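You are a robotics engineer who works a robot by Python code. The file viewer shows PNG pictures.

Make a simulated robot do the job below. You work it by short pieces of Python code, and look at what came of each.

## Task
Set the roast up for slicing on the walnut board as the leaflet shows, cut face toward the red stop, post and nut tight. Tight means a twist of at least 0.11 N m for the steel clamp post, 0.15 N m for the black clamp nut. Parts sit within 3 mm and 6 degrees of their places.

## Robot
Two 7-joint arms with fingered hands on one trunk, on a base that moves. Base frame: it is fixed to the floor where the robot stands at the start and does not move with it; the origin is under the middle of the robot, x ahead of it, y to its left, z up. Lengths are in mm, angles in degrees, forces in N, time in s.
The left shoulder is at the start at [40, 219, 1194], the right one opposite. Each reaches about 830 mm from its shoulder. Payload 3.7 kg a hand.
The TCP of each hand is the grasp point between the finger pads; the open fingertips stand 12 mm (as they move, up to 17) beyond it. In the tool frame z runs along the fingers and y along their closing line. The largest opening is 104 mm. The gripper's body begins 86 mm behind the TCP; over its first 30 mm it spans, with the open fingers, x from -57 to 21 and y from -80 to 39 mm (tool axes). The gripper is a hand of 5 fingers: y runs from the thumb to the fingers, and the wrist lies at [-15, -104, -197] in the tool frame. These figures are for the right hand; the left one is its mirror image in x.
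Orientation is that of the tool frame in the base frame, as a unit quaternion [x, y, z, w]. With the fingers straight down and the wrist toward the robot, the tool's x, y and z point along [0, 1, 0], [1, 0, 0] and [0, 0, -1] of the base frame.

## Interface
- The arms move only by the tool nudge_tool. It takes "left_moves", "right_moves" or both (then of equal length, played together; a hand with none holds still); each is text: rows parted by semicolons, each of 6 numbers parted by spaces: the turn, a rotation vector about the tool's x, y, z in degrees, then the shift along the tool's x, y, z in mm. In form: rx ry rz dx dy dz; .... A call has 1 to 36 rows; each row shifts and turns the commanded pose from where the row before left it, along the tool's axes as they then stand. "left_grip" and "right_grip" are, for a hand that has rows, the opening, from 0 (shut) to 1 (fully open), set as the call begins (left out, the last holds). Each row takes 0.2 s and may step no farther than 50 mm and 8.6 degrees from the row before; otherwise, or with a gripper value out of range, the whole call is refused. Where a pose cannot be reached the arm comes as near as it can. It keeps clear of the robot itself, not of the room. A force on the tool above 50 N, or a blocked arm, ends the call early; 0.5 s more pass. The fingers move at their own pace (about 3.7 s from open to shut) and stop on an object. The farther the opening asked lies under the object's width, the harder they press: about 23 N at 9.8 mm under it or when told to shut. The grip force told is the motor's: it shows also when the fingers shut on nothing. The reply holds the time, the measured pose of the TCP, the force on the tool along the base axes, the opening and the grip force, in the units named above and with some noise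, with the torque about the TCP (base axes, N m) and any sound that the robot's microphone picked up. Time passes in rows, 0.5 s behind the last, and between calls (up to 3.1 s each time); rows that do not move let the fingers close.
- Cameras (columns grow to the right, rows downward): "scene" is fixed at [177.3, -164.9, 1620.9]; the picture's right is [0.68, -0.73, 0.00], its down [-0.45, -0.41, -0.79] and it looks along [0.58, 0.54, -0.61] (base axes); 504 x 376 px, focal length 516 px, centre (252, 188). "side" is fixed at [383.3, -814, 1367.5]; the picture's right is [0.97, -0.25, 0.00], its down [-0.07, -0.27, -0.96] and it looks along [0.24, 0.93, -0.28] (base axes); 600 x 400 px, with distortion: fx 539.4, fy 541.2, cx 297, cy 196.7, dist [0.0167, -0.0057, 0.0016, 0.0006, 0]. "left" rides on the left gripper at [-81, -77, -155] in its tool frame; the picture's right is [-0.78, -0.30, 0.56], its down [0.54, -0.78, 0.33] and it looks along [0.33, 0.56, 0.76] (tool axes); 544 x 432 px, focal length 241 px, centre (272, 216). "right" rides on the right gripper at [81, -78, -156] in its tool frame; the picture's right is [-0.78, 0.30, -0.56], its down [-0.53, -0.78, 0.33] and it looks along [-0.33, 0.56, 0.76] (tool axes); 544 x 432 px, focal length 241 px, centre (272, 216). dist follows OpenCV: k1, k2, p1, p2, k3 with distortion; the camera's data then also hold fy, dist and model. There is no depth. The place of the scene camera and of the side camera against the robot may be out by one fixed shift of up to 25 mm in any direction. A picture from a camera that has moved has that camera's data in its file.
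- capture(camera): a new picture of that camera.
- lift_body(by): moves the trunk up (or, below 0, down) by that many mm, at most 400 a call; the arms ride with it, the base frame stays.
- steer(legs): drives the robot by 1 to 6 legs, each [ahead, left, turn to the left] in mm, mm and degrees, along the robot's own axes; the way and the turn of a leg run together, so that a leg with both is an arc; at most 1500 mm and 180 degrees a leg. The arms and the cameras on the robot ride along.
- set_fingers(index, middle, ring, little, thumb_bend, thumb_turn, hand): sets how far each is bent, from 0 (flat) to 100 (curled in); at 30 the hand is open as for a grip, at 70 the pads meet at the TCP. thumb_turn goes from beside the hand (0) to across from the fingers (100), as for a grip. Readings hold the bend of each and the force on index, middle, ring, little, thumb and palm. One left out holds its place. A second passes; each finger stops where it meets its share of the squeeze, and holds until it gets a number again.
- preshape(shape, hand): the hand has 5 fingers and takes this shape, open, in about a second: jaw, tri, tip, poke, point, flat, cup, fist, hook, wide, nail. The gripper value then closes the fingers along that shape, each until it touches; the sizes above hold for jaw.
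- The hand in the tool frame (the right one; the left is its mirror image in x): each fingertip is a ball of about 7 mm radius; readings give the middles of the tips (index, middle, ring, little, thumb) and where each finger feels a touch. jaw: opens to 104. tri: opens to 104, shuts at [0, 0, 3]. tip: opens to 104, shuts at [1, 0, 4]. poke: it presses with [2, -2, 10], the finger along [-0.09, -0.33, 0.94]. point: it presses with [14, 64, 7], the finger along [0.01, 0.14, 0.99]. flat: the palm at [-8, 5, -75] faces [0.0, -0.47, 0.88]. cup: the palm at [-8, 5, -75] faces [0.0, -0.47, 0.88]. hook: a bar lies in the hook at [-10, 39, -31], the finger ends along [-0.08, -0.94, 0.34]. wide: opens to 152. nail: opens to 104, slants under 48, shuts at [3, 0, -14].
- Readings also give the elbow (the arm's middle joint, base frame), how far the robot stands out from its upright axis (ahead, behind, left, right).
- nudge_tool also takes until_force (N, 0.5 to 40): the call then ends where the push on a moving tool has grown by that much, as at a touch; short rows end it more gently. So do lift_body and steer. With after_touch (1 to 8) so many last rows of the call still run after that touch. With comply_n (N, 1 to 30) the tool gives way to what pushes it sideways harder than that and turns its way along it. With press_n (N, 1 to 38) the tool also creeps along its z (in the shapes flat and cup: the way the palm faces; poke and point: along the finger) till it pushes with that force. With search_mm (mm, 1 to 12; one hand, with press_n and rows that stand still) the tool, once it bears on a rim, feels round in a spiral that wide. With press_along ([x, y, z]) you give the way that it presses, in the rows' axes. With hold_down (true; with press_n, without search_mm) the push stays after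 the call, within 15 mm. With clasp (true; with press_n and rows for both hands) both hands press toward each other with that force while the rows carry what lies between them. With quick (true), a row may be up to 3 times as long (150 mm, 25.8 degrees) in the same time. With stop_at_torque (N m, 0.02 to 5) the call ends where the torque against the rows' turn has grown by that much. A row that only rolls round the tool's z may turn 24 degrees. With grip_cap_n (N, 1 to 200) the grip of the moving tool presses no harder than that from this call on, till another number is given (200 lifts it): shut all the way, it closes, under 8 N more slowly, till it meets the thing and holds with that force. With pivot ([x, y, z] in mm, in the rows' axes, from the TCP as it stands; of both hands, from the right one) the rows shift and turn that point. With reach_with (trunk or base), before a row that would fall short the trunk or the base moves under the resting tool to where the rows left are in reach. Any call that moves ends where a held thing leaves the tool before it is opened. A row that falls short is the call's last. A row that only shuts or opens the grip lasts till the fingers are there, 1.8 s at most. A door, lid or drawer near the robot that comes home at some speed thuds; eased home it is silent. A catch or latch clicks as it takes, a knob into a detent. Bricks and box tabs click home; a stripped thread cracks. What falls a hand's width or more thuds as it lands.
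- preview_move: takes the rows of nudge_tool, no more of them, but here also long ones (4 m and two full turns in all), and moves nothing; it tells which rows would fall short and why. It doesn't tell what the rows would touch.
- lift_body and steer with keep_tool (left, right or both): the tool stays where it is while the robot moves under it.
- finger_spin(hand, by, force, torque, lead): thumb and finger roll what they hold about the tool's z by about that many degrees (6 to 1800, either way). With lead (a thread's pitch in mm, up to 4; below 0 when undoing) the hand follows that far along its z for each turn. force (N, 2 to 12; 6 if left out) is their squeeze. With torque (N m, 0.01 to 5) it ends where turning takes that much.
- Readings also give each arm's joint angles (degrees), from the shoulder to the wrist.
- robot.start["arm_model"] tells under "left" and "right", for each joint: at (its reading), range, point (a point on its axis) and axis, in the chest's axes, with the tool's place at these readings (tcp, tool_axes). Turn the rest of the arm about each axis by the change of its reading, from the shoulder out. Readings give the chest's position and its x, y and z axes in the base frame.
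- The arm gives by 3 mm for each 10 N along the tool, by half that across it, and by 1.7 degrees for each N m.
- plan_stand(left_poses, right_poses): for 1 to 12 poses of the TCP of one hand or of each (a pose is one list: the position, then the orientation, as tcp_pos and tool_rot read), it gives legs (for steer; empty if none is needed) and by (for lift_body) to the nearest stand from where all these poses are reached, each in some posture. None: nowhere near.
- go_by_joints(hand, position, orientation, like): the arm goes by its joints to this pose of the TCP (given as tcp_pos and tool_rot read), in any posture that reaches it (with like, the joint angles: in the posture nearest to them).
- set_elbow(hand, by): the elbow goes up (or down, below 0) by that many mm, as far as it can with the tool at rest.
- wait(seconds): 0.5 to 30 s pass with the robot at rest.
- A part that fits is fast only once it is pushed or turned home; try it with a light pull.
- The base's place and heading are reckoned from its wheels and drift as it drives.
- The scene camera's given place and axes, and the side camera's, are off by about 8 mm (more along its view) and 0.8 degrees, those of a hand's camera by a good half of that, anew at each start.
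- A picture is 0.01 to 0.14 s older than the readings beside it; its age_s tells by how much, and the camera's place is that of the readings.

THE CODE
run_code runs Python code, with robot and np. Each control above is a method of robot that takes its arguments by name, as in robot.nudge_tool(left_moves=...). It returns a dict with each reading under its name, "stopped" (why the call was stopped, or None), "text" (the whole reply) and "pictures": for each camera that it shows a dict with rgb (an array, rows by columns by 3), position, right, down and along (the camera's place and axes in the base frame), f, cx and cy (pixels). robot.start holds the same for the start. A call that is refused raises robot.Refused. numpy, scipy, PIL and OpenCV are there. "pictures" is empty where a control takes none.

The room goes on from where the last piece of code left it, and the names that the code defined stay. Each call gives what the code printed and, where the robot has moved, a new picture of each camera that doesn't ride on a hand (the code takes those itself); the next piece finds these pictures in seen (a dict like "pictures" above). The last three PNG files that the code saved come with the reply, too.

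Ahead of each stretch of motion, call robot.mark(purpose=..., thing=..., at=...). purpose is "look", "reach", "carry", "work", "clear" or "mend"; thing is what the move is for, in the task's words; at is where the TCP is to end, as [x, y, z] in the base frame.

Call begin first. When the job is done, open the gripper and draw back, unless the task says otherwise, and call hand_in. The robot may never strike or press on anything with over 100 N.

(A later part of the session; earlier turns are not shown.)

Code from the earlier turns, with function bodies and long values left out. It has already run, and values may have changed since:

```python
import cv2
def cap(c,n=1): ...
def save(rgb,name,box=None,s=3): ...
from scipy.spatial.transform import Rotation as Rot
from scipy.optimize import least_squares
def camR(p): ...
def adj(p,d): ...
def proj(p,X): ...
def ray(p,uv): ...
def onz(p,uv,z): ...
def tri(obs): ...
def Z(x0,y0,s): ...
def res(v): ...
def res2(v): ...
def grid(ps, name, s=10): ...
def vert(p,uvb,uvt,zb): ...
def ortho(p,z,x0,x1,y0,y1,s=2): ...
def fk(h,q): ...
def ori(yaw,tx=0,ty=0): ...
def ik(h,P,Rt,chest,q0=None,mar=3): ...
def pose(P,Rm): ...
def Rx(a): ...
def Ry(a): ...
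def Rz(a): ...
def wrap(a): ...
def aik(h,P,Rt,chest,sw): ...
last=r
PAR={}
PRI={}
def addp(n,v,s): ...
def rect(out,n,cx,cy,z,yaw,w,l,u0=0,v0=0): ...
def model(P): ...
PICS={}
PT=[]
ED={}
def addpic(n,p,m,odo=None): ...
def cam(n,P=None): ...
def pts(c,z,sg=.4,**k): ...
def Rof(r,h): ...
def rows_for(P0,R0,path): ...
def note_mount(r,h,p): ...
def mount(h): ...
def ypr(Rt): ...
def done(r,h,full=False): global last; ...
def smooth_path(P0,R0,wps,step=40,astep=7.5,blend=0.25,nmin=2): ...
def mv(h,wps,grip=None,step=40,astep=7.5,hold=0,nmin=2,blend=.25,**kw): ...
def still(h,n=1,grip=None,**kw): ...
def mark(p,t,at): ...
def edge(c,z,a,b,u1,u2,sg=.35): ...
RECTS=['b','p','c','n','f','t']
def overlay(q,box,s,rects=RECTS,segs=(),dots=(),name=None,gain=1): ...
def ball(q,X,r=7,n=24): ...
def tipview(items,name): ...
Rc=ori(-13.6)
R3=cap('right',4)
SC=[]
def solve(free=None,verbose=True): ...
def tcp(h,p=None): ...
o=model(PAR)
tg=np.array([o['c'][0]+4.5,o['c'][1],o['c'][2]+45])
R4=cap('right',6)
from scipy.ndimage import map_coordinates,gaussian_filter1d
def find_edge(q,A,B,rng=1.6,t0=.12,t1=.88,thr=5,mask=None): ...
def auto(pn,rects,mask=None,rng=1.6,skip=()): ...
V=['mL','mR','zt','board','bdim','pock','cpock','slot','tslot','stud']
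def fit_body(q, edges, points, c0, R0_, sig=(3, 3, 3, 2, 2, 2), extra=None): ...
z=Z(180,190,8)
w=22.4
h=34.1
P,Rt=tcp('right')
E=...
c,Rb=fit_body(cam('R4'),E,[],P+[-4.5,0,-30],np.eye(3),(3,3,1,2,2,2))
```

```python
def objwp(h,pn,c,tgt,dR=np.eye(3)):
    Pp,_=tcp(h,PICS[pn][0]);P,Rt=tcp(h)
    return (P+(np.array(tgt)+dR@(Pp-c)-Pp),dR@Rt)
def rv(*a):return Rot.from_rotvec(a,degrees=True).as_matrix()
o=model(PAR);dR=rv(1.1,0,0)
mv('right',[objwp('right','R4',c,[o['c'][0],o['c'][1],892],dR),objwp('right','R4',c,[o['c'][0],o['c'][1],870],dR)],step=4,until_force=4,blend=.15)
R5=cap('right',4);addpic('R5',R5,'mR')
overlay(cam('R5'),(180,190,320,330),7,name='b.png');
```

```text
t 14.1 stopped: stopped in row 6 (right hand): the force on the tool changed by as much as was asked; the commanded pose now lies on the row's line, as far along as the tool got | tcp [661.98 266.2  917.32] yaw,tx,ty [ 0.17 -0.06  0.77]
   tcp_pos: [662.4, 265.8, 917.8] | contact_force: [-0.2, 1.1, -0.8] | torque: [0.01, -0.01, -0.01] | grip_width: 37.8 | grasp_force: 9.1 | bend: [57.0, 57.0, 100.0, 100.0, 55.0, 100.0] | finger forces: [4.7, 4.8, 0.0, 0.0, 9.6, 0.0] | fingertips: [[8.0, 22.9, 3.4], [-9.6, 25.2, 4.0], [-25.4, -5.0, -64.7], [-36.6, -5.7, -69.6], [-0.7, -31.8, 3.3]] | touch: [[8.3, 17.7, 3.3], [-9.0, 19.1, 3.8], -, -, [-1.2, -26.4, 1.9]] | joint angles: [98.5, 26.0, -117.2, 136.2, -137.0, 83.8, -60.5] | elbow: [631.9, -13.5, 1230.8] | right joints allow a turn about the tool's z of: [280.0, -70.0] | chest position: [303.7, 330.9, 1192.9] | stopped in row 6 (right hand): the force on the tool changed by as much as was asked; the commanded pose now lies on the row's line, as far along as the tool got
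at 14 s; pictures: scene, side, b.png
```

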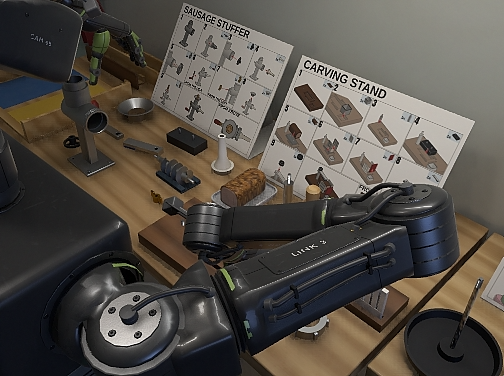

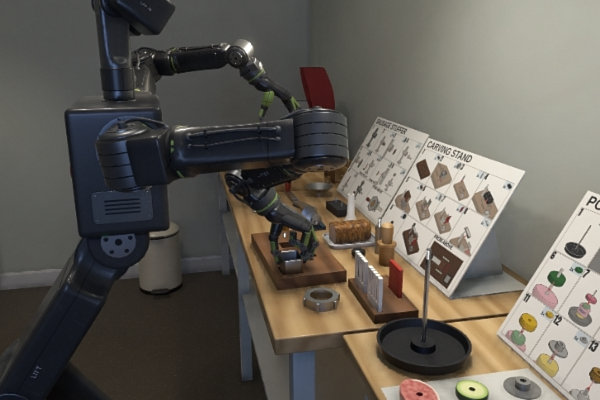

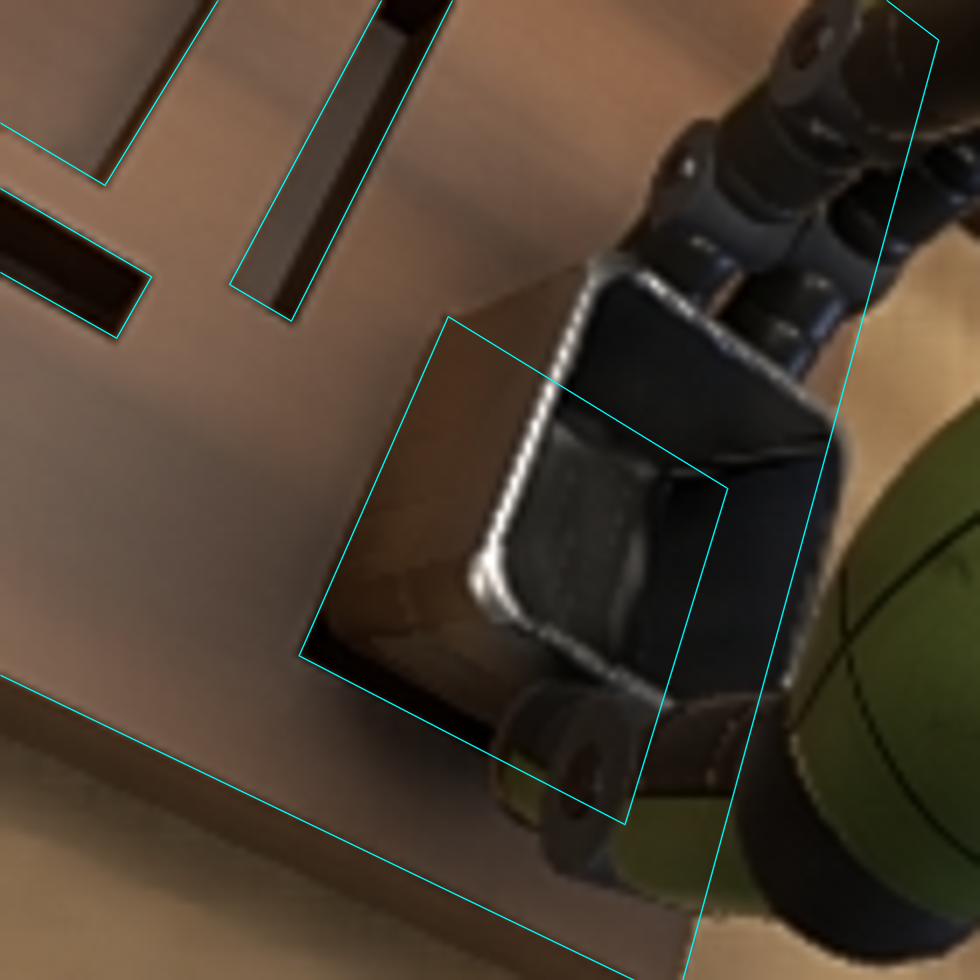

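```python
auto('R5',['b','p','n','f','t'],[[(222,280),(240,238),(300,180),(544,150),(544,432),(300,432),(255,315),(240,294)]])
solve(verbose=['eR5','board'])
overlay(cam('R5'),(205,210,315,320),10,[],name='b.png',gain=1.8);
D5=cap('side',6);grid([(D5['rgb'],(260,230,330,295))],'a.png',14)
```

```text
R5 ['bFLFR', 'bNRNL', 'pNLFL', 'pFLFR', 'pFRNR', 'pNRNL', 'nNLFL', 'nFLFR', 'nFRNR', 'nNRNL', 'fNLFL', 'fFLFR', 'fFRNR', 'fNRNL', 'tNLFL', 'tFLFR', 'tFRNR', 'tNRNL']
board [696.88 377.74 887.6    0.3 ] +- [0.58 0.52 0.71 0.1 ]
eR5 [ 0.23 -0.12 -0.55  0.03  0.01  0.01] +- [0.28 0.28 0.27 0.05 0.05 0.05]
cost 171.2066164644022 773 [-1.56]
at 14 s; pictures: b.png, a.png
```

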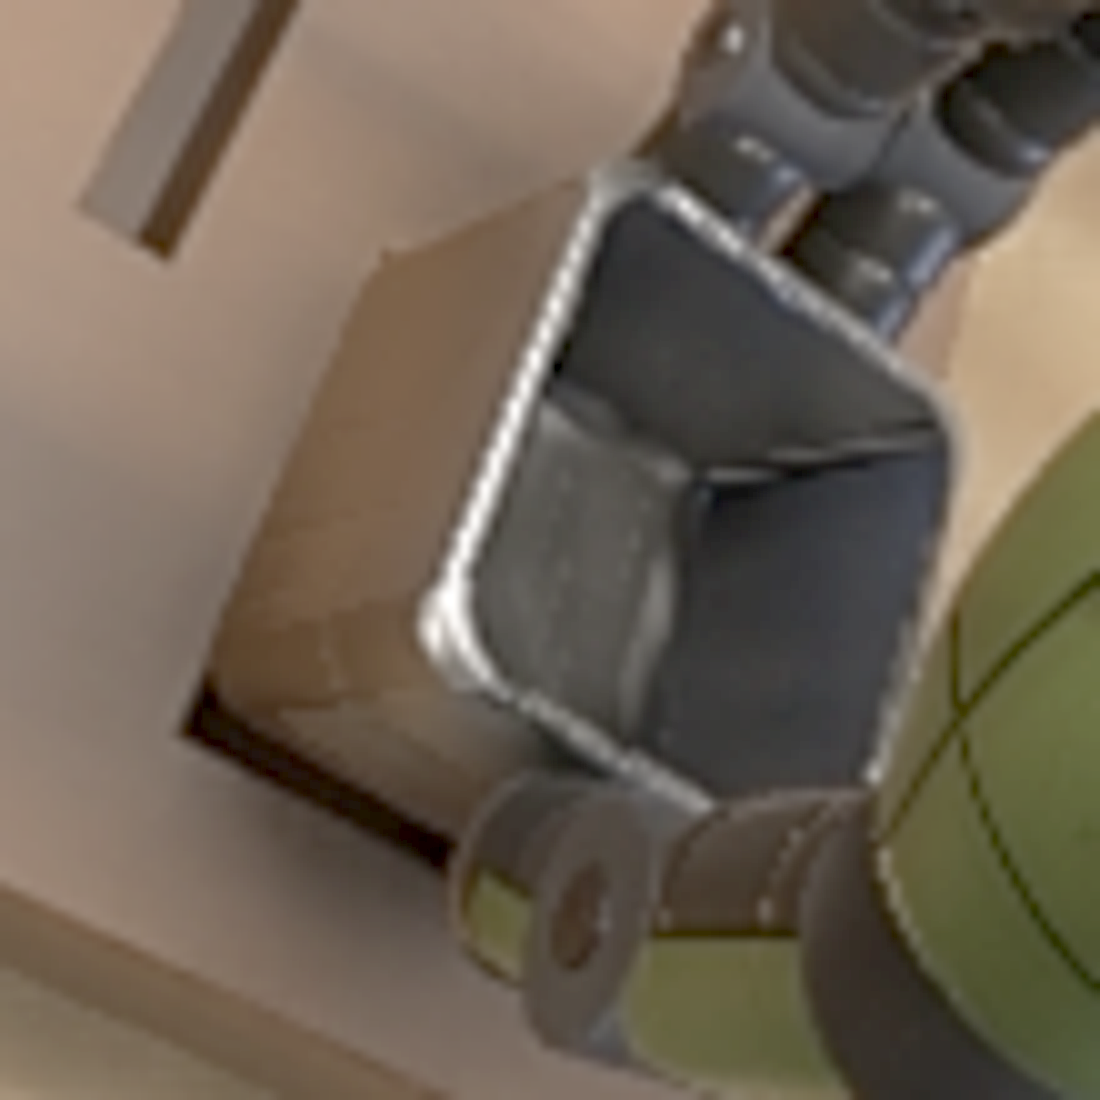

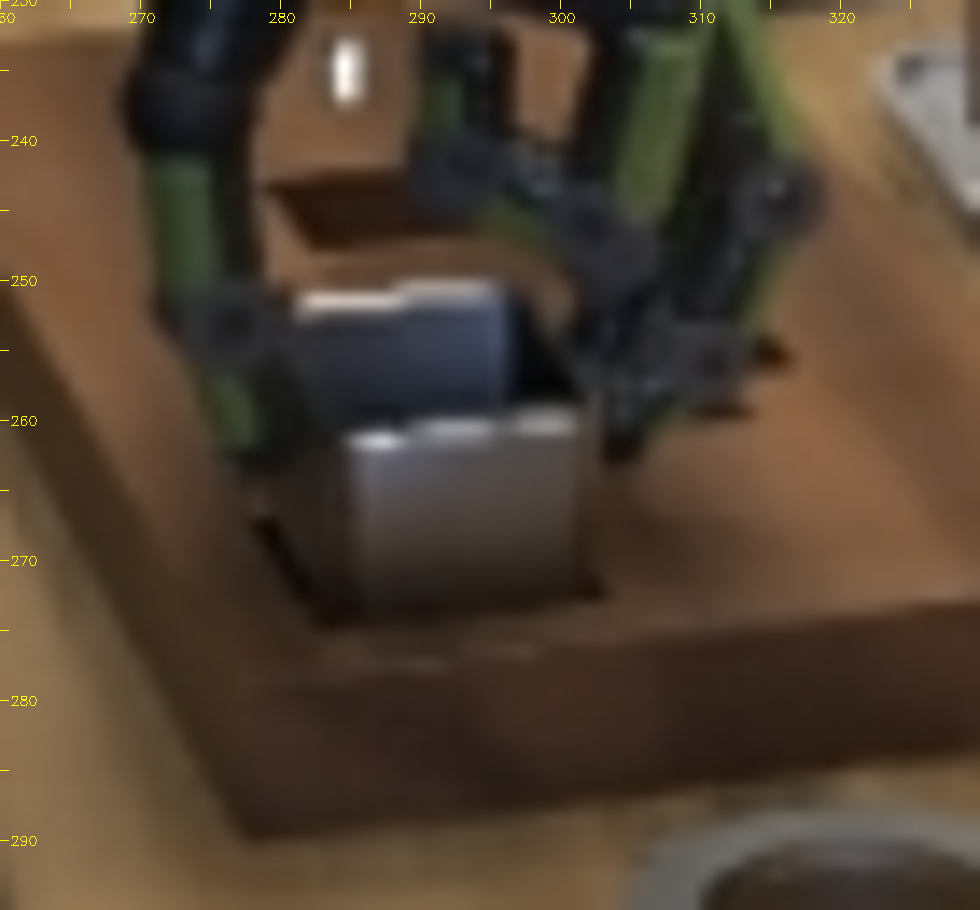

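```python
z=Z(205,210,10);P,Rt=tcp('right')
E=[((w,w,h),(w,-w,h),z(680,184),z(930,382)),((w,-w,h),(-w,-w,h),z(960,480),z(925,640)),((-w,w,h),(w,w,h),z(440,580),z(583,215)),((-w,w,h),(-w,-w,h),z(510,712),z(620,778)),((-w,w,0),(w,w,0),z(222,635),z(370,290)),((-w,w,0),(-w,-w,0),z(262,730),z(445,838))]
c,Rb=fit_body(cam('R5'),E,[],P+[-4,0,-30],np.eye(3),(3,3,1,3,3,3));o=model(PAR);print(P,np.array(o['c']))
```

```text
fit [660.05 267.31 885.3 ] rot [ 5.42 -0.93  0.65] sd [0.32 0.34 0.54 0.44 0.42 0.41] res [-2.6   0.92  2.74  0.71 -0.11 -0.01  0.6   0.81  2.08  0.95 -0.81  0.7   0.69  0.37 -2.01  1.81 -0.31  0.22]
[661.98 266.2  917.32] [657.2  265.52 887.6 ]
at 14 s; pictures: none, as the robot has not moved
```

```python
def tcpc(h,pn):
    p,m,odo=PICS[pn];return tcp(h,adj(p,PAR['e'+pn]))
z2=Z(190,235,6);x,y,hh,yw,ww=PAR['cup']
for uv in [(122,290),(205,125),(135,348),(240,405)]:
    print(Rz(-np.radians(yw))@(onz(cam('R2'),z2(*uv),PAR['zt'][0])-[x,y,0]))
for wb in (22.4,21.4,20.6):
    E2=E[:4]+[((-wb,wb,0),(wb,wb,0))+E[4][2:],((-wb,wb,0),(-wb,-wb,0))+E[5][2:]]
    c,Rb=fit_body(cam('R5'),E2,[],P+[-4,0,-30],np.eye(3),(3,3,1,8,3,3));print('top',c+Rb@[0,0,h])
print(tcpc('right','R4')[0],tcpc('right','R5')[0])
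```

```text
[-15.18  21.6  859.69]
[ 17.25  21.07 859.69]
[-22.5   15.25 859.69]
[-22.93  -6.02 859.69]
fit [660.05 267.36 885.32] rot [ 5.53 -0.94  0.66] sd [0.32 0.34 0.54 0.44 0.42 0.41] res [-2.56  0.87  2.69  0.67 -0.24 -0.12  0.6   0.79  2.17  1.05 -0.79  0.7   0.69  0.39 -2.    0.69 -0.31  0.22]
top [659.5  264.07 919.25]
fit [658.5  268.8  886.99] rot [6.47 0.16 0.48] sd [0.32 0.34 0.53 0.43 0.41 0.41] res [-2.22 -0.09  1.97  0.39 -0.42  0.33  0.62  0.39  1.32  0.68 -0.02  0.82  0.17  0.87 -0.33  0.81  0.05  0.16]
top [658.61 264.96 920.87]
fit [657.28 269.95 888.36] rot [7.18 1.01 0.34] sd [0.32 0.34 0.53 0.42 0.4  0.41] res [-1.96 -0.87  1.4   0.17 -0.54  0.71  0.63  0.06  0.61  0.37  0.62  0.94 -0.24  1.25  1.05  0.9   0.34  0.11]
top [657.89 265.69 922.19]
[660.36 264.65 929.23] [661.5  266.69 917.46]
at 14 s; pictures: none, as the robot has not moved
```

```python
c=np.array([658.4,268.9,887.1])
mv('right',[objwp('right','R5',c,[657.2,265.3,887.8],rv(-4,0,0)),objwp('right','R5',c,[657.2,265.4,882],rv(-6.2,0,0)),objwp('right','R5',c,[657.2,265.5,870],rv(-6.3,0,0))],step=4,astep=2.5,until_force=4,blend=.1)
R6=cap('right',4);addpic('R6',R6,'mR')
overlay(cam('R6'),(180,190,320,330),7,name='b.png',gain=1.5);
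```

```text
t 15.6 stopped: stopped in row 5 (right hand): the force on the tool changed by as much as was asked; the commanded pose now lies on the row's line, as far along as the tool got | tcp [661.27 266.27 915.57] yaw,tx,ty [ 0.17 -0.1  -4.9 ]
   tcp_pos: [661.6, 266.0, 916.2] | contact_force: [0.0, 0.5, -0.1] | torque: [-0.01, 0.0, -0.01] | grip_width: 37.9 | grasp_force: 9.9 | bend: [57.0, 57.0, 100.0, 100.0, 55.0, 100.0] | finger forces: [4.8, 4.7, 0.0, 0.0, 9.4, 0.0] | fingertips: [[8.0, 22.9, 3.4], [-9.6, 25.2, 4.0], [-25.4, -5.0, -64.7], [-36.6, -5.7, -69.6], [-0.7, -31.8, 3.3]] | touch: [[8.5, 17.3, 4.0], [-9.3, 18.9, 4.4], -, -, [-1.2, -26.6, 3.4]] | joint angles: [99.1, 21.3, -117.0, 134.1, -132.8, 87.9, -61.6] | elbow: [639.7, 11.2, 1231.2] | right joints allow a turn about the tool's z of: [270.0, -70.0] | chest position: [303.7, 331.0, 1192.9] | stopped in row 5 (right hand): the force on the tool changed by as much as was asked; the commanded pose now lies on the row's line, as far along as the tool got
at 16 s; pictures: scene, side, b.png
```

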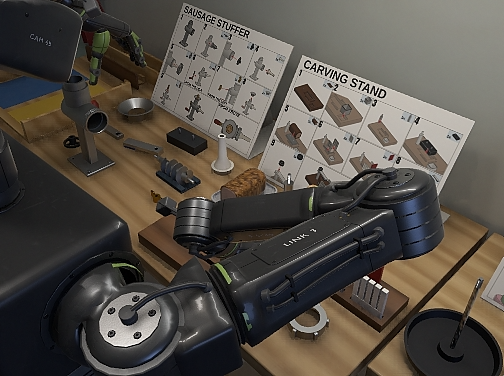

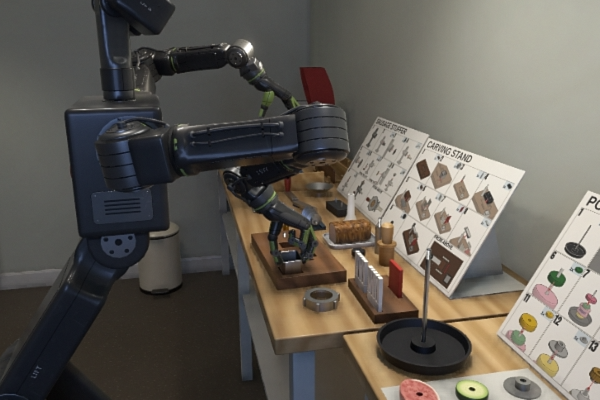

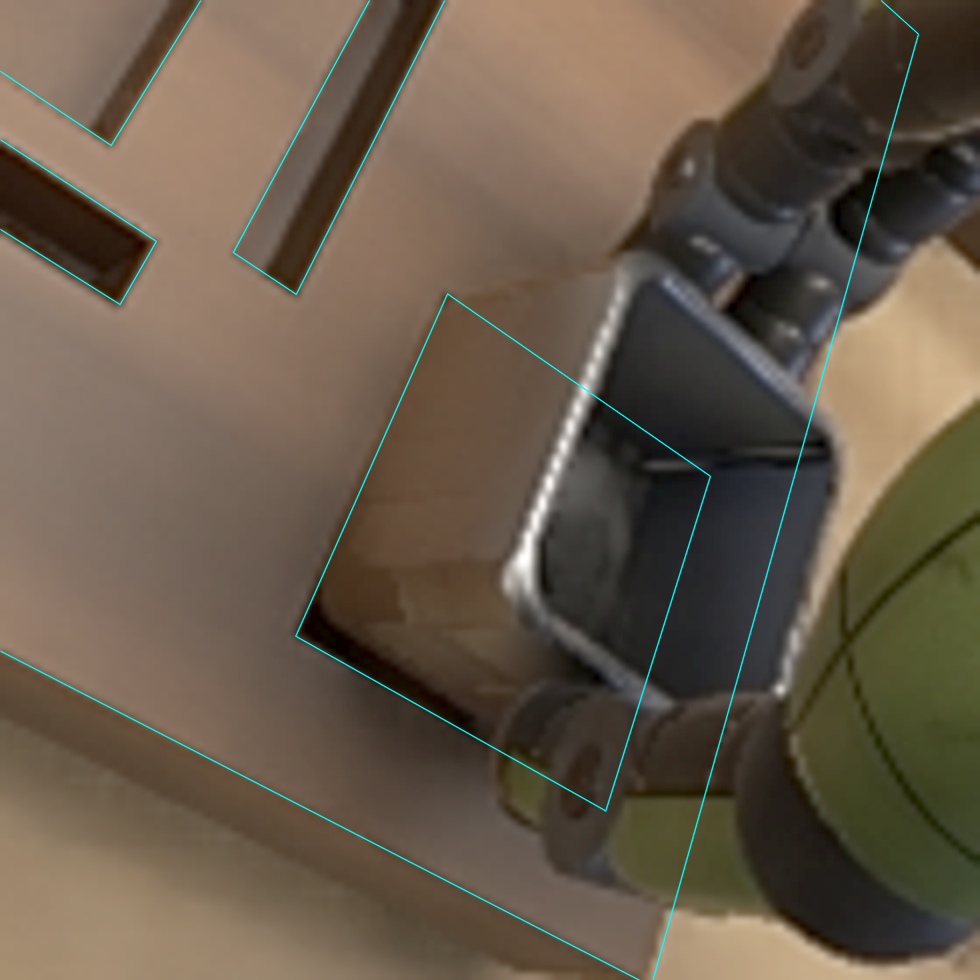

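```python
HM=[[(222,280),(240,238),(300,180),(544,150),(544,432),(300,432),(255,315),(240,294)]]
auto('R6',['b','p','n','f','t'],HM);solve(verbose=['eR6','board','mR'])
overlay(cam('R6'),(205,210,315,320),10,[],name='b.png',gain=1.6);
```

```text
R6 ['bFLFR', 'bNRNL', 'pNLFL', 'pFLFR', 'pFRNR', 'pNRNL', 'nNLFL', 'nFLFR', 'nFRNR', 'nNRNL', 'fNLFL', 'fFLFR', 'fFRNR', 'fNRNL', 'tNLFL', 'tFLFR', 'tFRNR', 'tNRNL']
mR [-3.1   1.78 -4.89  0.27 -0.05 -0.04] +- [0.47 0.48 0.79 0.07 0.08 0.08]
board [696.94 377.67 887.33   0.3 ] +- [0.57 0.51 0.69 0.09]
eR6 [ 0.29 -0.12 -0.7   0.03  0.01  0.01] +- [0.27 0.26 0.25 0.05 0.05 0.05]
cost 181.1979304674454 815 [-1.72]
at 16 s; pictures: b.png
```

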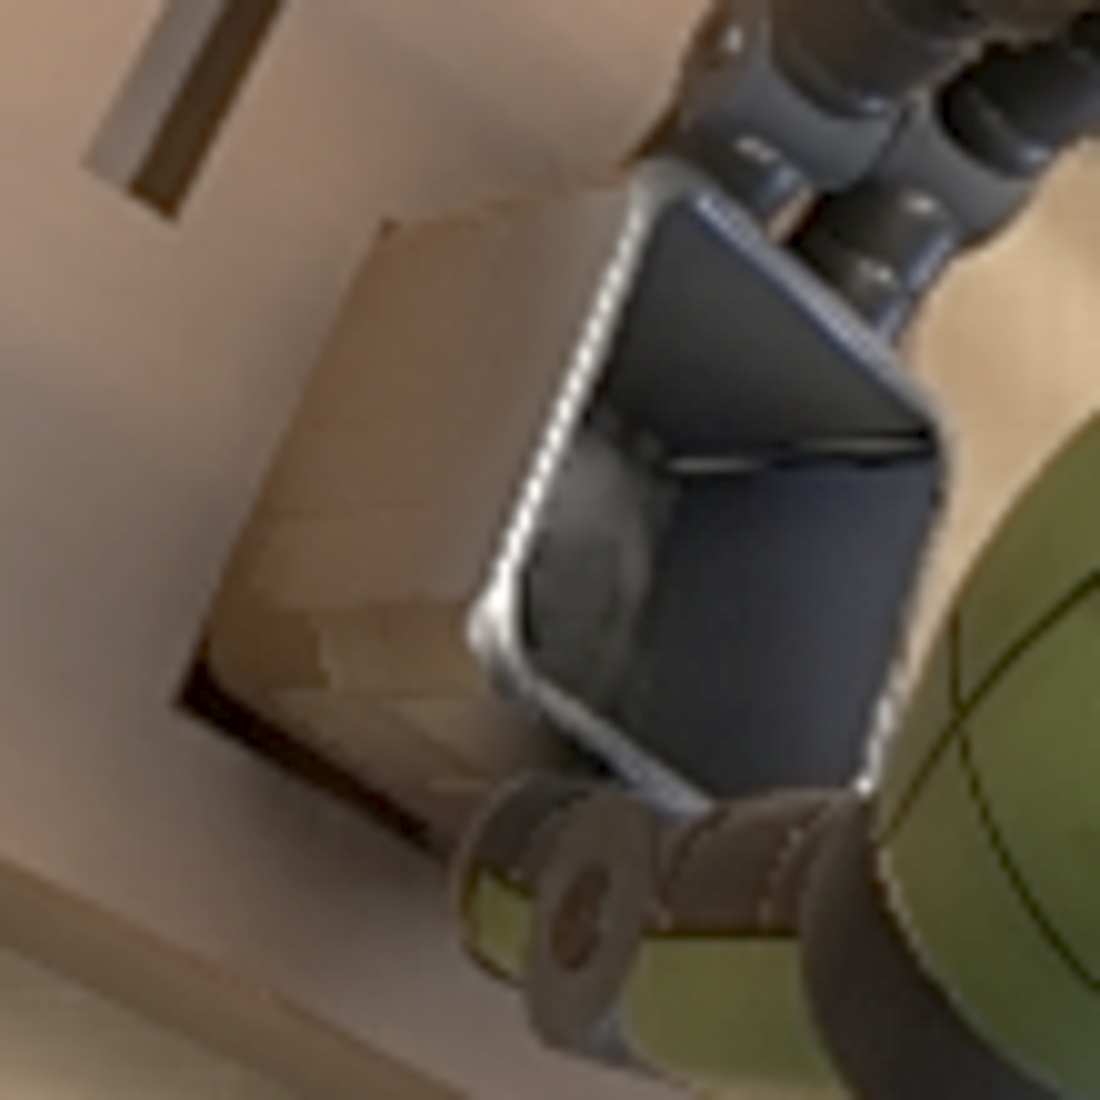

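```python
z=Z(205,210,10);P,Rt=tcp('right');wb=21.4
E=[((w,w,h),(w,-w,h),z(715,190),z(920,388)),((w,-w,h),(-w,-w,h),z(951,490),z(915,645)),((-w,w,h),(w,w,h),z(490,575),z(622,215)),((-w,w,h),(-w,-w,h),z(540,715),z(620,780)),((-wb,wb,0),(wb,wb,0),z(214,610),z(370,258)),((-wb,wb,0),(-wb,-wb,0),z(255,705),z(425,820))]
c,Rb=fit_body(cam('R6'),E,[],P+[-4,0,-30],np.eye(3),(3,3,2,12,3,3));print('top',c+Rb@[0,0,h],tcpc('right','R6')[0]);o=model(PAR);print(np.array(o['c']))
for a in(1,-1):
    for b in(1,-1):print(c+Rb@[a*22,b*22,0])
print([np.array(o['c'+k]) for k in('FL','FR','NL','NR')])
```

```text
fit [658.6  268.68 885.42] rot [ 8.63 -0.85  0.57] sd [0.35 0.42 0.58 0.42 0.39 0.43] res [-1.85  0.28  1.32 -0.26  0.32 -1.12 -0.43  1.68  0.95  0.49 -0.7   0.64  0.45  0.8  -0.08  0.72 -0.28  0.19]
top [658.12 263.56 919.13] [660.8  266.69 915.7 ]
[657.25 265.39 887.33]
[680.36 290.62 889.07]
[680.84 247.12 882.46]
[636.37 290.24 888.38]
[636.85 246.74 881.78]
[array([680.79, 289.17, 887.33]), array([681.03, 241.86, 887.33]), array([633.47, 288.92, 887.33]), array([633.72, 241.61, 887.33])]
at 16 s; pictures: none, as the robot has not moved
```

```python
mark('mend','steel cup',[660,267,903])
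mv('right',[objwp('right','R6',c,[658.0,268,889],rv(0,0,0)),objwp('right','R6',c,[657.2,264.4,889],rv(-4,.3,0)),objwp('right','R6',c,[657.2,264.7,882],rv(-7.5,.5,0)),objwp('right','R6',c,[657.2,265.2,869],rv(-8,.5,0))],step=4,astep=2.5,until_force=4,blend=.1)
R7=cap('right',4);addpic('R7',R7,'mR')
overlay(cam('R7'),(180,190,320,330),7,name='b.png',gain=1.5);
```

```text
t 18.2 stopped: stopped in row 10 (right hand): the force on the tool changed by as much as was asked; the commanded pose now lies on the row's line, as far along as the tool got | tcp [659.62 266.52 904.14] yaw,tx,ty [  0.03   0.08 -13.03]
   tcp_pos: [659.8, 266.4, 904.8] | contact_force: [1.5, 0.3, -0.1] | torque: [0.04, -0.04, -0.01] | grip_width: 37.9 | grasp_force: 10.3 | bend: [57.0, 57.0, 100.0, 100.0, 55.0, 100.0] | finger forces: [5.9, 5.1, 0.0, 0.1, 9.4, 0.1] | fingertips: [[8.0, 22.9, 3.4], [-9.6, 25.2, 4.0], [-25.4, -5.0, -64.7], [-36.6, -5.7, -69.6], [-0.7, -31.8, 3.3]] | touch: [[8.5, 18.9, 4.8], [-9.1, 18.2, 4.1], -, -, [-0.8, -27.2, 2.9]] | joint angles: [98.4, 14.2, -118.2, 129.7, -128.4, 93.0, -62.8] | elbow: [650.6, 51.9, 1231.5] | right joints allow a turn about the tool's z of: [270.0, -70.0] | chest position: [303.8, 331.1, 1192.9] | stopped in row 10 (right hand): the force on the tool changed by as much as was asked; the commanded pose now lies on the row's line, as far along as the tool got
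at 18 s; pictures: scene, side, b.png
```

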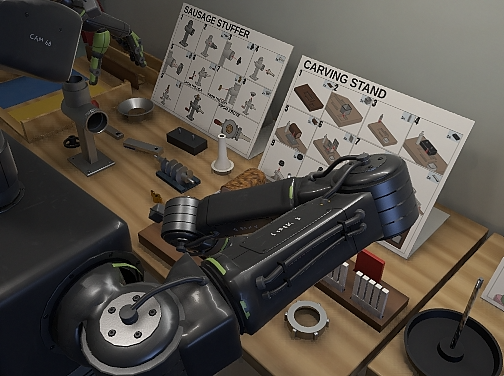

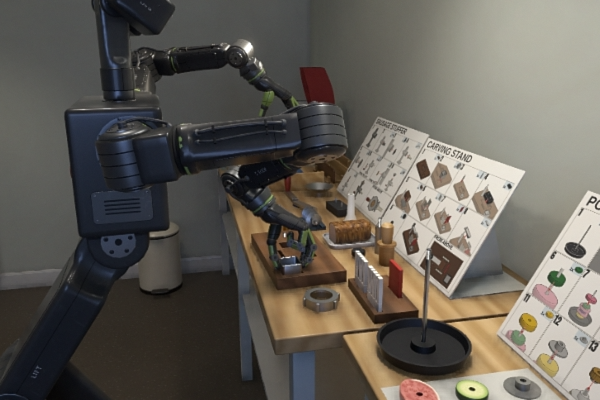

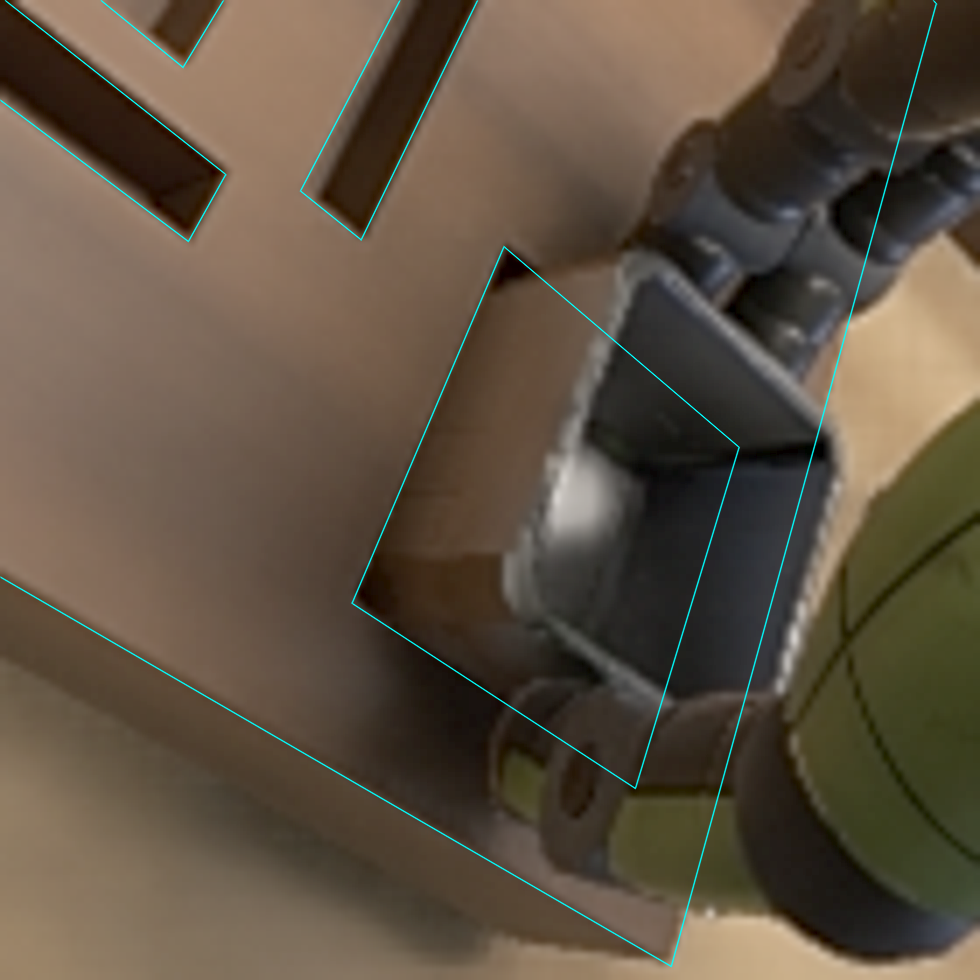

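```python
mark('clear','steel cup',[785,110,1030])
still('right',1,grip=58)
P,Rt=tcp('right')
mv('right',[(P+[-2,0,75],ori(0,0,-9)),([785,110,1030],ori(-3))])
R8=cap('right',6);addpic('R8',R8,'mR');overlay(cam('R8'),(0,0,544,432),2.4,RECTS+['rk','comb1','comb2','red'],name='a.png')
ch=np.array(last['chest position']);q0=np.array(last['left_joint angles'])
for sw in(50,70,90):
    for q,m in aik('left',[900,400,1060],ori(-30),ch,sw):
        if q[5]<0:
            print(sw,q,m)
            for t in np.linspace(0,1,7):
                p,Rm,pp,_=fk('left',q0+(q-q0)*t);print('    ',p+ch,ypr(Rm),pp[3]+ch,pp[5]+ch)
```

```text
t 20.2 stopped: None | tcp [657.65 266.52 905.28] yaw,tx,ty [  0.02   0.15 -13.1 ]
   tcp_pos: [658.5, 266.4, 906.1] | contact_force: [0.1, -0.2, -0.5] | mean force: [0.26, -0.15, -0.1] | torque: [-0.01, -0.02, -0.01] | grip_width: 57.5 | grasp_force: 0.0 | bend: [48.0, 48.0, 95.0, 96.0, 48.0, 100.0] | finger forces: [0.0, 0.1, 0.0, 0.1, 0.1, 0.1] | fingertips: [[9.4, 36.1, 3.7], [-9.4, 35.8, 4.8], [-25.5, -6.2, -56.6], [-35.9, -7.9, -61.8], [-0.4, -37.0, 3.2]] | joint angles: [98.5, 14.3, -118.1, 130.0, -128.2, 93.1, -62.8] | elbow: [651.7, 50.6, 1232.3] | right joints allow a turn about the tool's z of: [270.0, -70.0] | chest position: [303.6, 331.1, 1192.9]
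t 22.5 stopped: None | tcp [ 786.47  108.42 1029.51] yaw,tx,ty [-2.71  0.26 -0.21]
   tcp_pos: [786.7, 108.4, 1030.8] | contact_force: [0.2, 0.6, 0.7] | torque: [0.01, -0.01, 0.02] | grip_width: 57.5 | grasp_force: 0.1 | bend: [48.0, 48.0, 95.0, 96.0, 48.0, 100.0] | finger forces: [0.0, 0.0, 0.0, 0.0, 0.1, 0.1] | fingertips: [[9.4, 36.1, 3.7], [-9.4, 35.8, 4.8], [-25.5, -6.2, -56.6], [-35.9, -7.9, -61.8], [-0.4, -37.0, 3.2]] | joint angles: [113.4, 56.6, -111.0, 119.9, -114.7, 68.4, -108.0] | elbow: [522.0, -144.6, 1260.2] | right joints allow a turn about the tool's z of: [310.0, -40.0] | chest position: [302.7, 329.9, 1193.0]
50 [ 71.34  19.64 -46.34  81.82  53.04 -86.26  14.86] 28.74132491072443
     [ 732.63  690.51 1156.17] [ 0.12 -0.09 -0.01] [ 369.49  839.26 1315.79] [ 627.85  705.32 1353.21]
     [ 740.89  754.77 1127.71] [ 7.13 -2.28 -7.32] [ 355.26  861.96 1234.73] [ 624.65  779.97 1317.12]
     [ 763.11  765.86 1074.93] [  8.75  -1.11 -14.1 ] [ 377.71  860.28 1154.27] [ 646.67  810.75 1260.53]
     [ 803.98  720.62 1026.81] [  4.69   0.83 -18.37] [ 431.78  834.27 1092.46] [ 696.45  788.88 1210.66]
     [ 851.27  630.66 1006.06] [ -4.64   1.5  -18.39] [ 504.33  786.04 1062.61] [ 758.6   715.69 1191.01]
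     [ 887.17  516.67 1019.4 ] [-17.23   0.75 -12.54] [ 577.51  719.52 1069.97] [ 806.99  601.96 1209.98]
     [ 900.24  400.03 1059.93] [-30.05   0.06   0.05] [ 633.3   640.1  1110.47] [ 817.41  465.04 1257.25]
70 [ 82.71  26.62 -66.42  81.82  66.64 -74.54  21.75] 40.463727438488675
     [ 732.63  690.51 1156.17] [ 0.12 -0.09 -0.01] [ 369.49  839.26 1315.79] [ 627.85  705.32 1353.21]
     [ 740.46  748.77 1125.35] [ 7.72 -1.57 -9.52] [ 353.2   861.27 1240.37] [ 625.35  780.5  1314.47]
     [ 764.82  750.48 1073.9 ] [  9.12  -0.03 -18.01] [ 375.8   861.78 1166.21] [ 649.68  808.16 1256.77]
     [ 807.09  696.38 1031.03] [  4.36   1.71 -23.06] [ 431.43  840.73 1112.63] [ 701.86  780.83 1209.4 ]
     [ 852.12  603.13 1015.45] [ -5.75   1.76 -22.63] [ 505.4   799.84 1093.35] [ 763.36  703.43 1194.57]
     [ 884.23  496.29 1027.98] [-18.39   0.6  -15.07] [ 578.35  742.37 1112.86] [ 807.92  591.24 1215.56]
     [ 900.25  400.08 1060.02] [-30.05   0.06   0.05] [ 631.62  672.77 1165.49] [ 817.42  465.1  1257.33]
90 [ 96.61  29.35 -88.56  81.82  79.81 -61.57  25.95] 52.354880381249586
     [ 732.63  690.51 1156.17] [ 0.12 -0.09 -0.01] [ 369.49  839.26 1315.79] [ 627.85  705.32 1353.21]
     [ 740.74  742.29 1121.68] [  8.04  -1.09 -12.23] [ 351.19  861.08 1242.04] [ 625.79  782.59 1309.26]
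     [ 768.72  731.17 1070.43] [  8.9    0.7  -22.88] [ 376.33  862.11 1171.04] [ 653.84  805.27 1247.45]
     [ 812.75  663.04 1033.03] [  2.98   2.13 -28.89] [ 436.68  842.35 1125.52] [ 710.09  768.04 1201.73]
     [ 853.48  563.09 1022.97] [ -8.2    1.53 -27.78] [ 513.39  803.76 1120.22] [ 770.52  682.57 1192.86]
     [ 879.71  465.67 1034.08] [-20.54   0.27 -18.03] [ 583.14  749.83 1157.66] [ 809.23  572.64 1217.42]
     [ 900.25  400.1  1060.12] [-30.05   0.06   0.05] [ 625.41  685.01 1228.01] [ 817.43  465.12 1257.43]
at 22 s; pictures: scene, side, a.png
```

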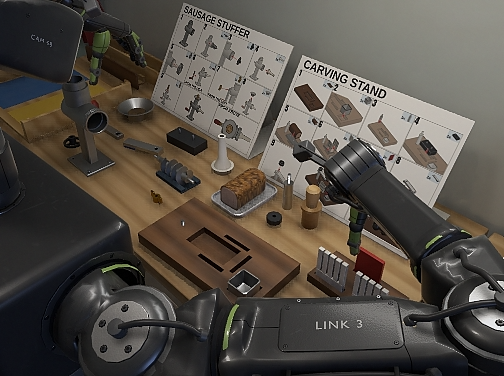

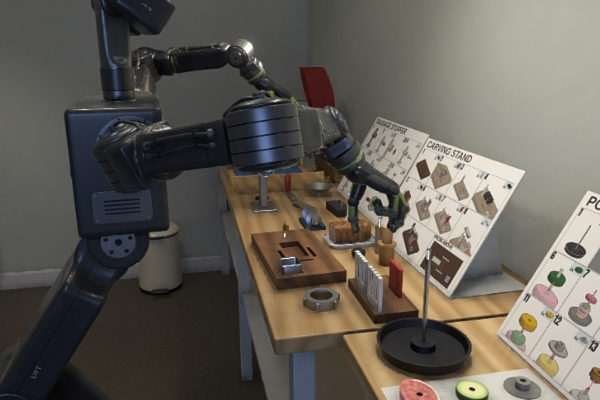

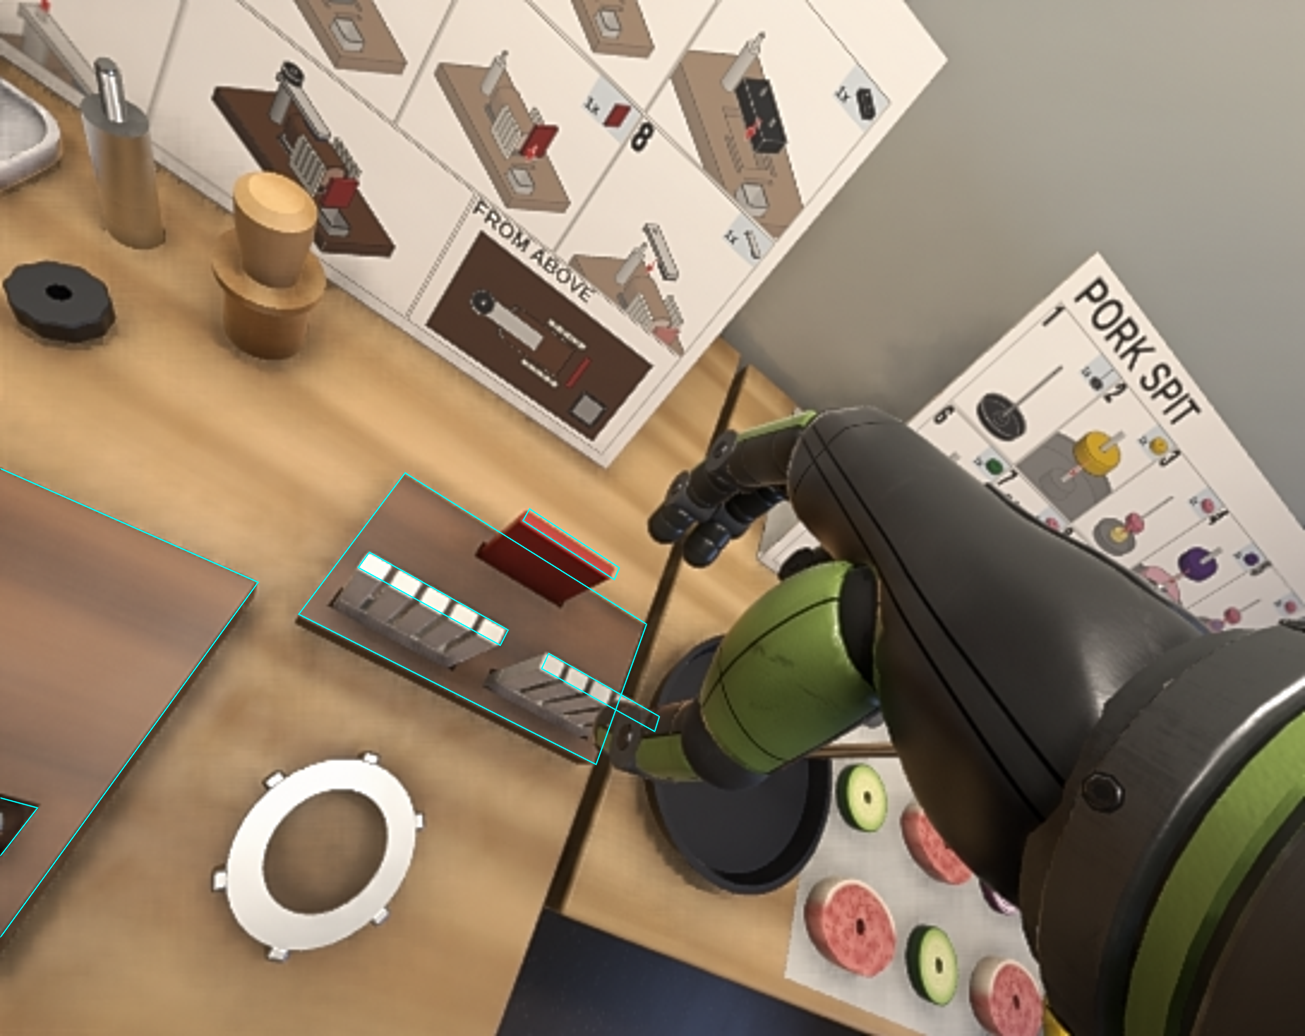

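```python
P,Rt=tcp('left')
print(robot.preview_move(left_moves=rows_for(P,Rt,[([775,610,1140],ori(-10))]))['text'])
print(robot.preview_move(left_moves=rows_for(P,Rt,[([775,610,1140],ori(-10)),([918,375,1000],ori(-30)),([918,375,922],ori(-30))]))['text'])
q1,e,_=ik('left',[775,610,1140],ori(-10),ch,q0);print(q1,e)
for sw in(80,):
    for q,m in aik('left',[918,378,1010],ori(-30),ch,sw):
        if q[5]<0:
            print(sw,q,m);qL=q
            for t in np.linspace(0,1,7):
                p,Rm,pp,_=fk('left',q1+(q-q1)*t);print('    ',p+ch,ypr(Rm),pp[3]+ch,pp[5]+ch)
```

```text
every row is in reach
left fingertips at the last pose, as now bent (base frame): [[830.0, 593.0, 1137.0], [834.0, 609.0, 1136.0], [837.0, 626.0, 1140.0], [837.0, 641.0, 1159.0], [715.0, 619.0, 1138.0]]
left hand would fall short: row 2, 3 (row 2: joint 1, 2 at its end (1 is at the shoulder); short by 83.0 mm and 5.0 degrees; another posture of the arm reaches the last pose; with reach_with the robot looks for a place from which the rows are in reach)
left fingertips at the last pose, as now bent (base frame): [[964.0, 340.0, 919.0], [973.0, 354.0, 918.0], [982.0, 368.0, 922.0], [987.0, 383.0, 941.0], [865.0, 403.0, 920.0]]
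[-21.95 125.31  31.04 111.82 101.99 -49.91  34.35] 0.026515044362395424
80 [ 84.84  23.88 -78.96  76.06  69.17 -63.19  23.74] 46.87679494336487
     [ 774.98  609.99 1139.99] [-10.   0.  -0.] [ 428.41  799.7  1365.94] [ 674.72  642.89 1337.2 ]
     [ 774.42  739.72 1134.05] [ 5.96 -4.79 -8.29] [ 367.97  846.51 1297.1 ] [ 650.16  768.87 1317.71]
     [ 776.84  786.94 1069.01] [ 13.56  -2.85 -18.87] [ 358.95  864.2  1205.32] [ 648.02  834.26 1245.62]
     [812.04 739.02 995.76] [ 12.05   1.49 -26.61] [ 404.87  850.8  1125.47] [ 693.46  818.93 1167.73]
     [862.68 622.55 960.5 ] [  1.2    3.12 -27.92] [ 488.    808.08 1087.65] [ 766.87  728.66 1132.5 ]
     [899.24 487.15 970.39] [-15.14   1.41 -19.49] [ 576.73  741.14 1105.5 ] [ 824.23  591.11 1153.67]
     [ 918.3   378.16 1010.05] [-30.05   0.06   0.05] [ 638.29  657.47 1171.56] [ 835.47  443.18 1207.37]
at 22 s; pictures: scene, side
```

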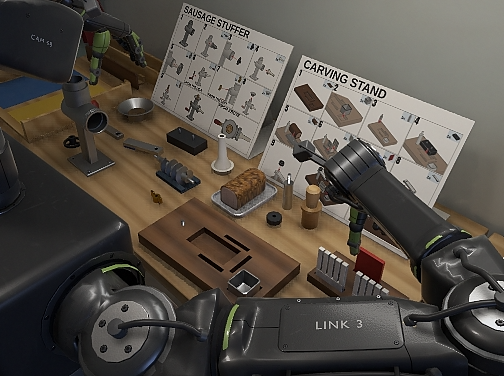

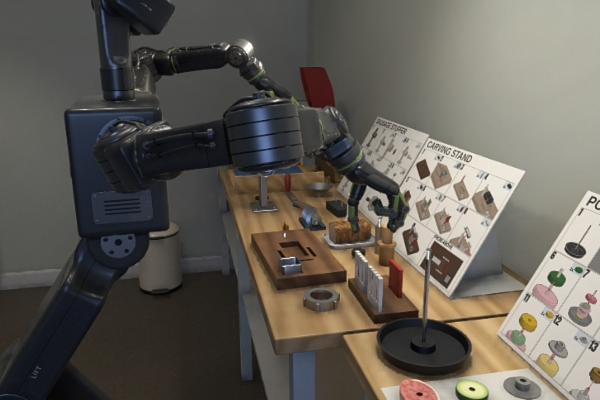

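```python
for tg,sw in(([860,440,1150],95),([860,440,1150],110),([820,460,1150],100),([880,420,1120],105)):
    for q,m in aik('left',tg,ori(-25),ch,sw):
        if q[5]<0:
            print(tg,sw,q,m)
            for t in np.linspace(0,1,7)[1:-1]:
                p,Rm,pp,_=fk('left',q0+(q-q0)*t);print('    ',p+ch,ypr(Rm),pp[3]+ch,pp[5]+ch)
```

```text
[860, 440, 1150] 95 [111.93  36.63 -93.48  89.98  89.2  -67.38  31.48] 47.61556272398835
     [ 733.66  733.89 1133.54] [  7.67  -1.09 -12.4 ] [ 347.46  860.11 1248.59] [ 618.91  775.5  1320.96]
     [ 756.63  717.4  1100.47] [  7.65   0.21 -23.53] [ 370.93  863.36 1184.78] [ 641.5   795.37 1275.65]
     [ 794.43  651.51 1084.3 ] [  0.92   0.94 -29.7 ] [ 429.99  848.93 1149.31] [ 691.45  761.42 1249.64]
     [ 827.01  562.35 1092.65] [ -9.9    0.24 -28.17] [ 502.71  818.29 1157.4 ] [ 743.23  685.07 1259.81]
     [ 845.63  482.65 1115.95] [-19.85  -0.22 -17.88] [ 562.9   774.18 1209.71] [ 772.05  588.63 1298.65]
[860, 440, 1150] 110 [ 124.16   34.41 -111.63   89.98   99.91  -56.44   30.5 ] 35.37267739881857
     [ 734.47  727.32 1129.39] [  7.28  -0.9  -14.99] [ 346.44  860.6  1245.85] [ 619.57  778.23 1314.4 ]
     [ 761.21  696.46 1096.48] [  5.88   0.29 -28.16] [ 374.77  862.87 1181.71] [ 647.37  791.82 1263.72]
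     [ 798.92  614.95 1085.49] [ -2.8    0.41 -34.97] [ 440.32  846.25 1153.16] [ 702.15  745.56 1239.11]
     [ 824.91  518.95 1096.64] [-14.63  -0.5  -32.36] [ 514.41  812.87 1175.7 ] [ 751.92  659.65 1254.44]
     [ 838.94  450.33 1115.9 ] [-23.25  -0.23 -19.96] [ 565.43  766.3  1245.31] [ 774.32  566.53 1295.74]
[860, 440, 1150] 110 [-55.84 145.59  68.37  89.98  99.91 -56.44  30.5 ] 1.407865114315257
     [ 757.34  679.87 1172.27] [-1.37 -0.8   3.22] [ 392.95  824.47 1340.19] [ 650.27  686.4  1368.53]
     [ 784.41  654.72 1182.79] [-4.33 -1.21  5.57] [ 423.16  806.64 1358.01] [ 675.84  658.91 1378.28]
     [ 811.27  615.96 1185.75] [-8.54 -1.22  6.7 ] [ 458.24  786.04 1367.73] [ 702.69  624.33 1381.11]
     [ 834.73  565.41 1180.52] [-13.68  -0.88   6.29] [ 496.01  762.96 1368.36] [ 728.76  584.51 1376.55]
     [ 851.73  505.71 1167.97] [-19.34  -0.38   4.11] [ 534.13  737.74 1359.49] [ 752.22  541.55 1365.04]
[820, 460, 1150] 100 [ 119.92   43.12 -101.55  100.58   92.65  -63.94   35.12] 43.416203362933516
     [ 728.76  725.17 1134.86] [  6.75  -1.12 -11.99] [ 344.7   859.17 1253.95] [ 614.73  767.24 1322.62]
     [ 746.48  702.11 1107.33] [  5.76  -0.45 -22.89] [ 364.48  864.04 1194.84] [ 631.98  781.21 1282.42]
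     [ 776.2   635.06 1097.04] [ -1.76  -0.48 -28.85] [ 418.81  853.75 1163.53] [ 673.46  746.11 1261.78]
     [ 798.88  551.53 1106.83] [-12.55  -1.34 -27.11] [ 485.54  829.55 1175.03] [ 714.64  674.85 1273.32]
     [ 809.44  484.15 1125.18] [-21.5   -1.15 -16.99] [ 538.29  793.79 1229.57] [ 734.74  590.22 1307.37]
[820, 460, 1150] 100 [-60.08 136.88  78.45 100.58  92.65 -63.94  35.12] 5.9213467812408
     [ 751.65  674.44 1167.95] [-2.12 -0.6   3.32] [ 392.86  828.07 1333.18] [ 645.36  681.98 1364.59]
     [ 771.73  647.04 1174.6 ] [-5.52 -0.78  5.65] [ 421.53  815.11 1344.65] [ 664.67  653.01 1370.89]
     [ 790.64  609.63 1175.34] [-9.86 -0.66  6.68] [ 453.95  800.57 1348.97] [ 684.16  620.1  1371.74]
     [ 806.07  564.23 1170.47] [-14.81  -0.34   6.17] [ 488.31  784.63 1345.35] [ 702.36  585.19 1367.52]
     [ 816.16  513.4  1161.39] [-20.    -0.04   3.98] [ 522.69  767.5  1333.44] [ 718.33  550.36 1359.1 ]
[880, 420, 1120] 105 [ 115.04   31.63 -104.8    86.32   92.48  -57.93   32.33] 42.20181475201139
     [ 737.39  732.81 1125.84] [  8.13  -0.81 -14.53] [ 348.37  860.92 1243.62] [ 622.27  780.62 1311.54]
     [ 766.06  707.53 1085.69] [  8.06   1.02 -27.2 ] [ 376.8   862.41 1176.55] [ 651.52  796.67 1255.86]
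     [ 807.75  628.1  1065.75] [  0.79   2.04 -33.96] [ 442.44  843.87 1142.43] [ 708.67  751.33 1223.93]
     [ 839.72  528.1  1070.81] [-10.71   1.24 -31.87] [ 519.48  807.48 1156.82] [ 763.24  662.65 1232.27]
     [ 857.91  448.33 1088.25] [-20.7    0.56 -20.02] [ 578.57  756.96 1217.96] [ 790.99  561.2  1269.38]
at 22 s; pictures: none, as the robot has not moved
```

```python
mark('reach','steel clamp post',[918,375,922])
done(robot.preshape(shape='tip',hand='left'),'left')
tg=[865,435,1140];q=[q for q,m in aik('left',tg,ori(-25),ch,96) if q[5]<0 and q[0]>0][0]
done(robot.go_by_joints(hand='left',position=tg,orientation=pose(tg,ori(-25))[3:],like=[float(x) for x in q]),'left')
L2=cap('left',6);addpic('L2',L2,'mL');overlay(cam('L2'),(0,0,544,432),2.4,RECTS+['bk'],name='a.png');
```

```text
t 23.4 stopped: None | tcp [ 734.92  692.9  1154.84] yaw,tx,ty [ 0.06  0.04 -0.15]
   tcp_pos: [734.4, 693.4, 1155.3] | contact_force: [-0.5, -0.3, -0.2] | torque: [0.0, 0.03, -0.01] | grip_width: 97.8 | grasp_force: 0.1 | bend: [31.0, 90.0, 93.0, 92.0, 33.0, 97.0] | finger forces: [0.1, 0.1, 0.0, 0.0, 0.0, 0.0] | fingertips: [[-0.1, 57.5, 1.9], [8.6, -3.8, -43.2], [25.5, -7.0, -50.7], [36.1, -9.2, -55.4], [0.0, -58.7, 2.4]] | joint angles: [-4.7, 111.5, 22.1, 114.6, 96.5, -64.1, 34.8] | elbow: [370.0, 840.0, 1315.5] | chest position: [302.6, 330.0, 1193.0]
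t 30.2 stopped: None | tcp [ 864.56  434.97 1140.08] yaw,tx,ty [-24.99   0.06  -0.13]
   tcp_pos: [864.7, 435.0, 1140.5] | contact_force: [0.8, 0.5, 0.8] | torque: [-0.01, -0.03, -0.03] | grip_width: 97.8 | grasp_force: 0.0 | bend: [31.0, 93.0, 95.0, 96.0, 30.0, 97.0] | finger forces: [0.1, 0.1, 0.0, 0.0, 0.1, 0.0] | fingertips: [[-0.1, 57.5, 1.9], [9.5, -3.3, -46.6], [24.7, -7.5, -55.2], [36.8, -7.1, -62.6], [0.8, -59.9, 1.4]] | joint angles: [109.2, 36.2, -90.9, 90.4, 86.5, -68.3, 32.6] | elbow: [596.6, 722.5, 1281.5] | chest position: [304.9, 328.3, 1192.8]
at 35 s; pictures: scene, side, a.png
```

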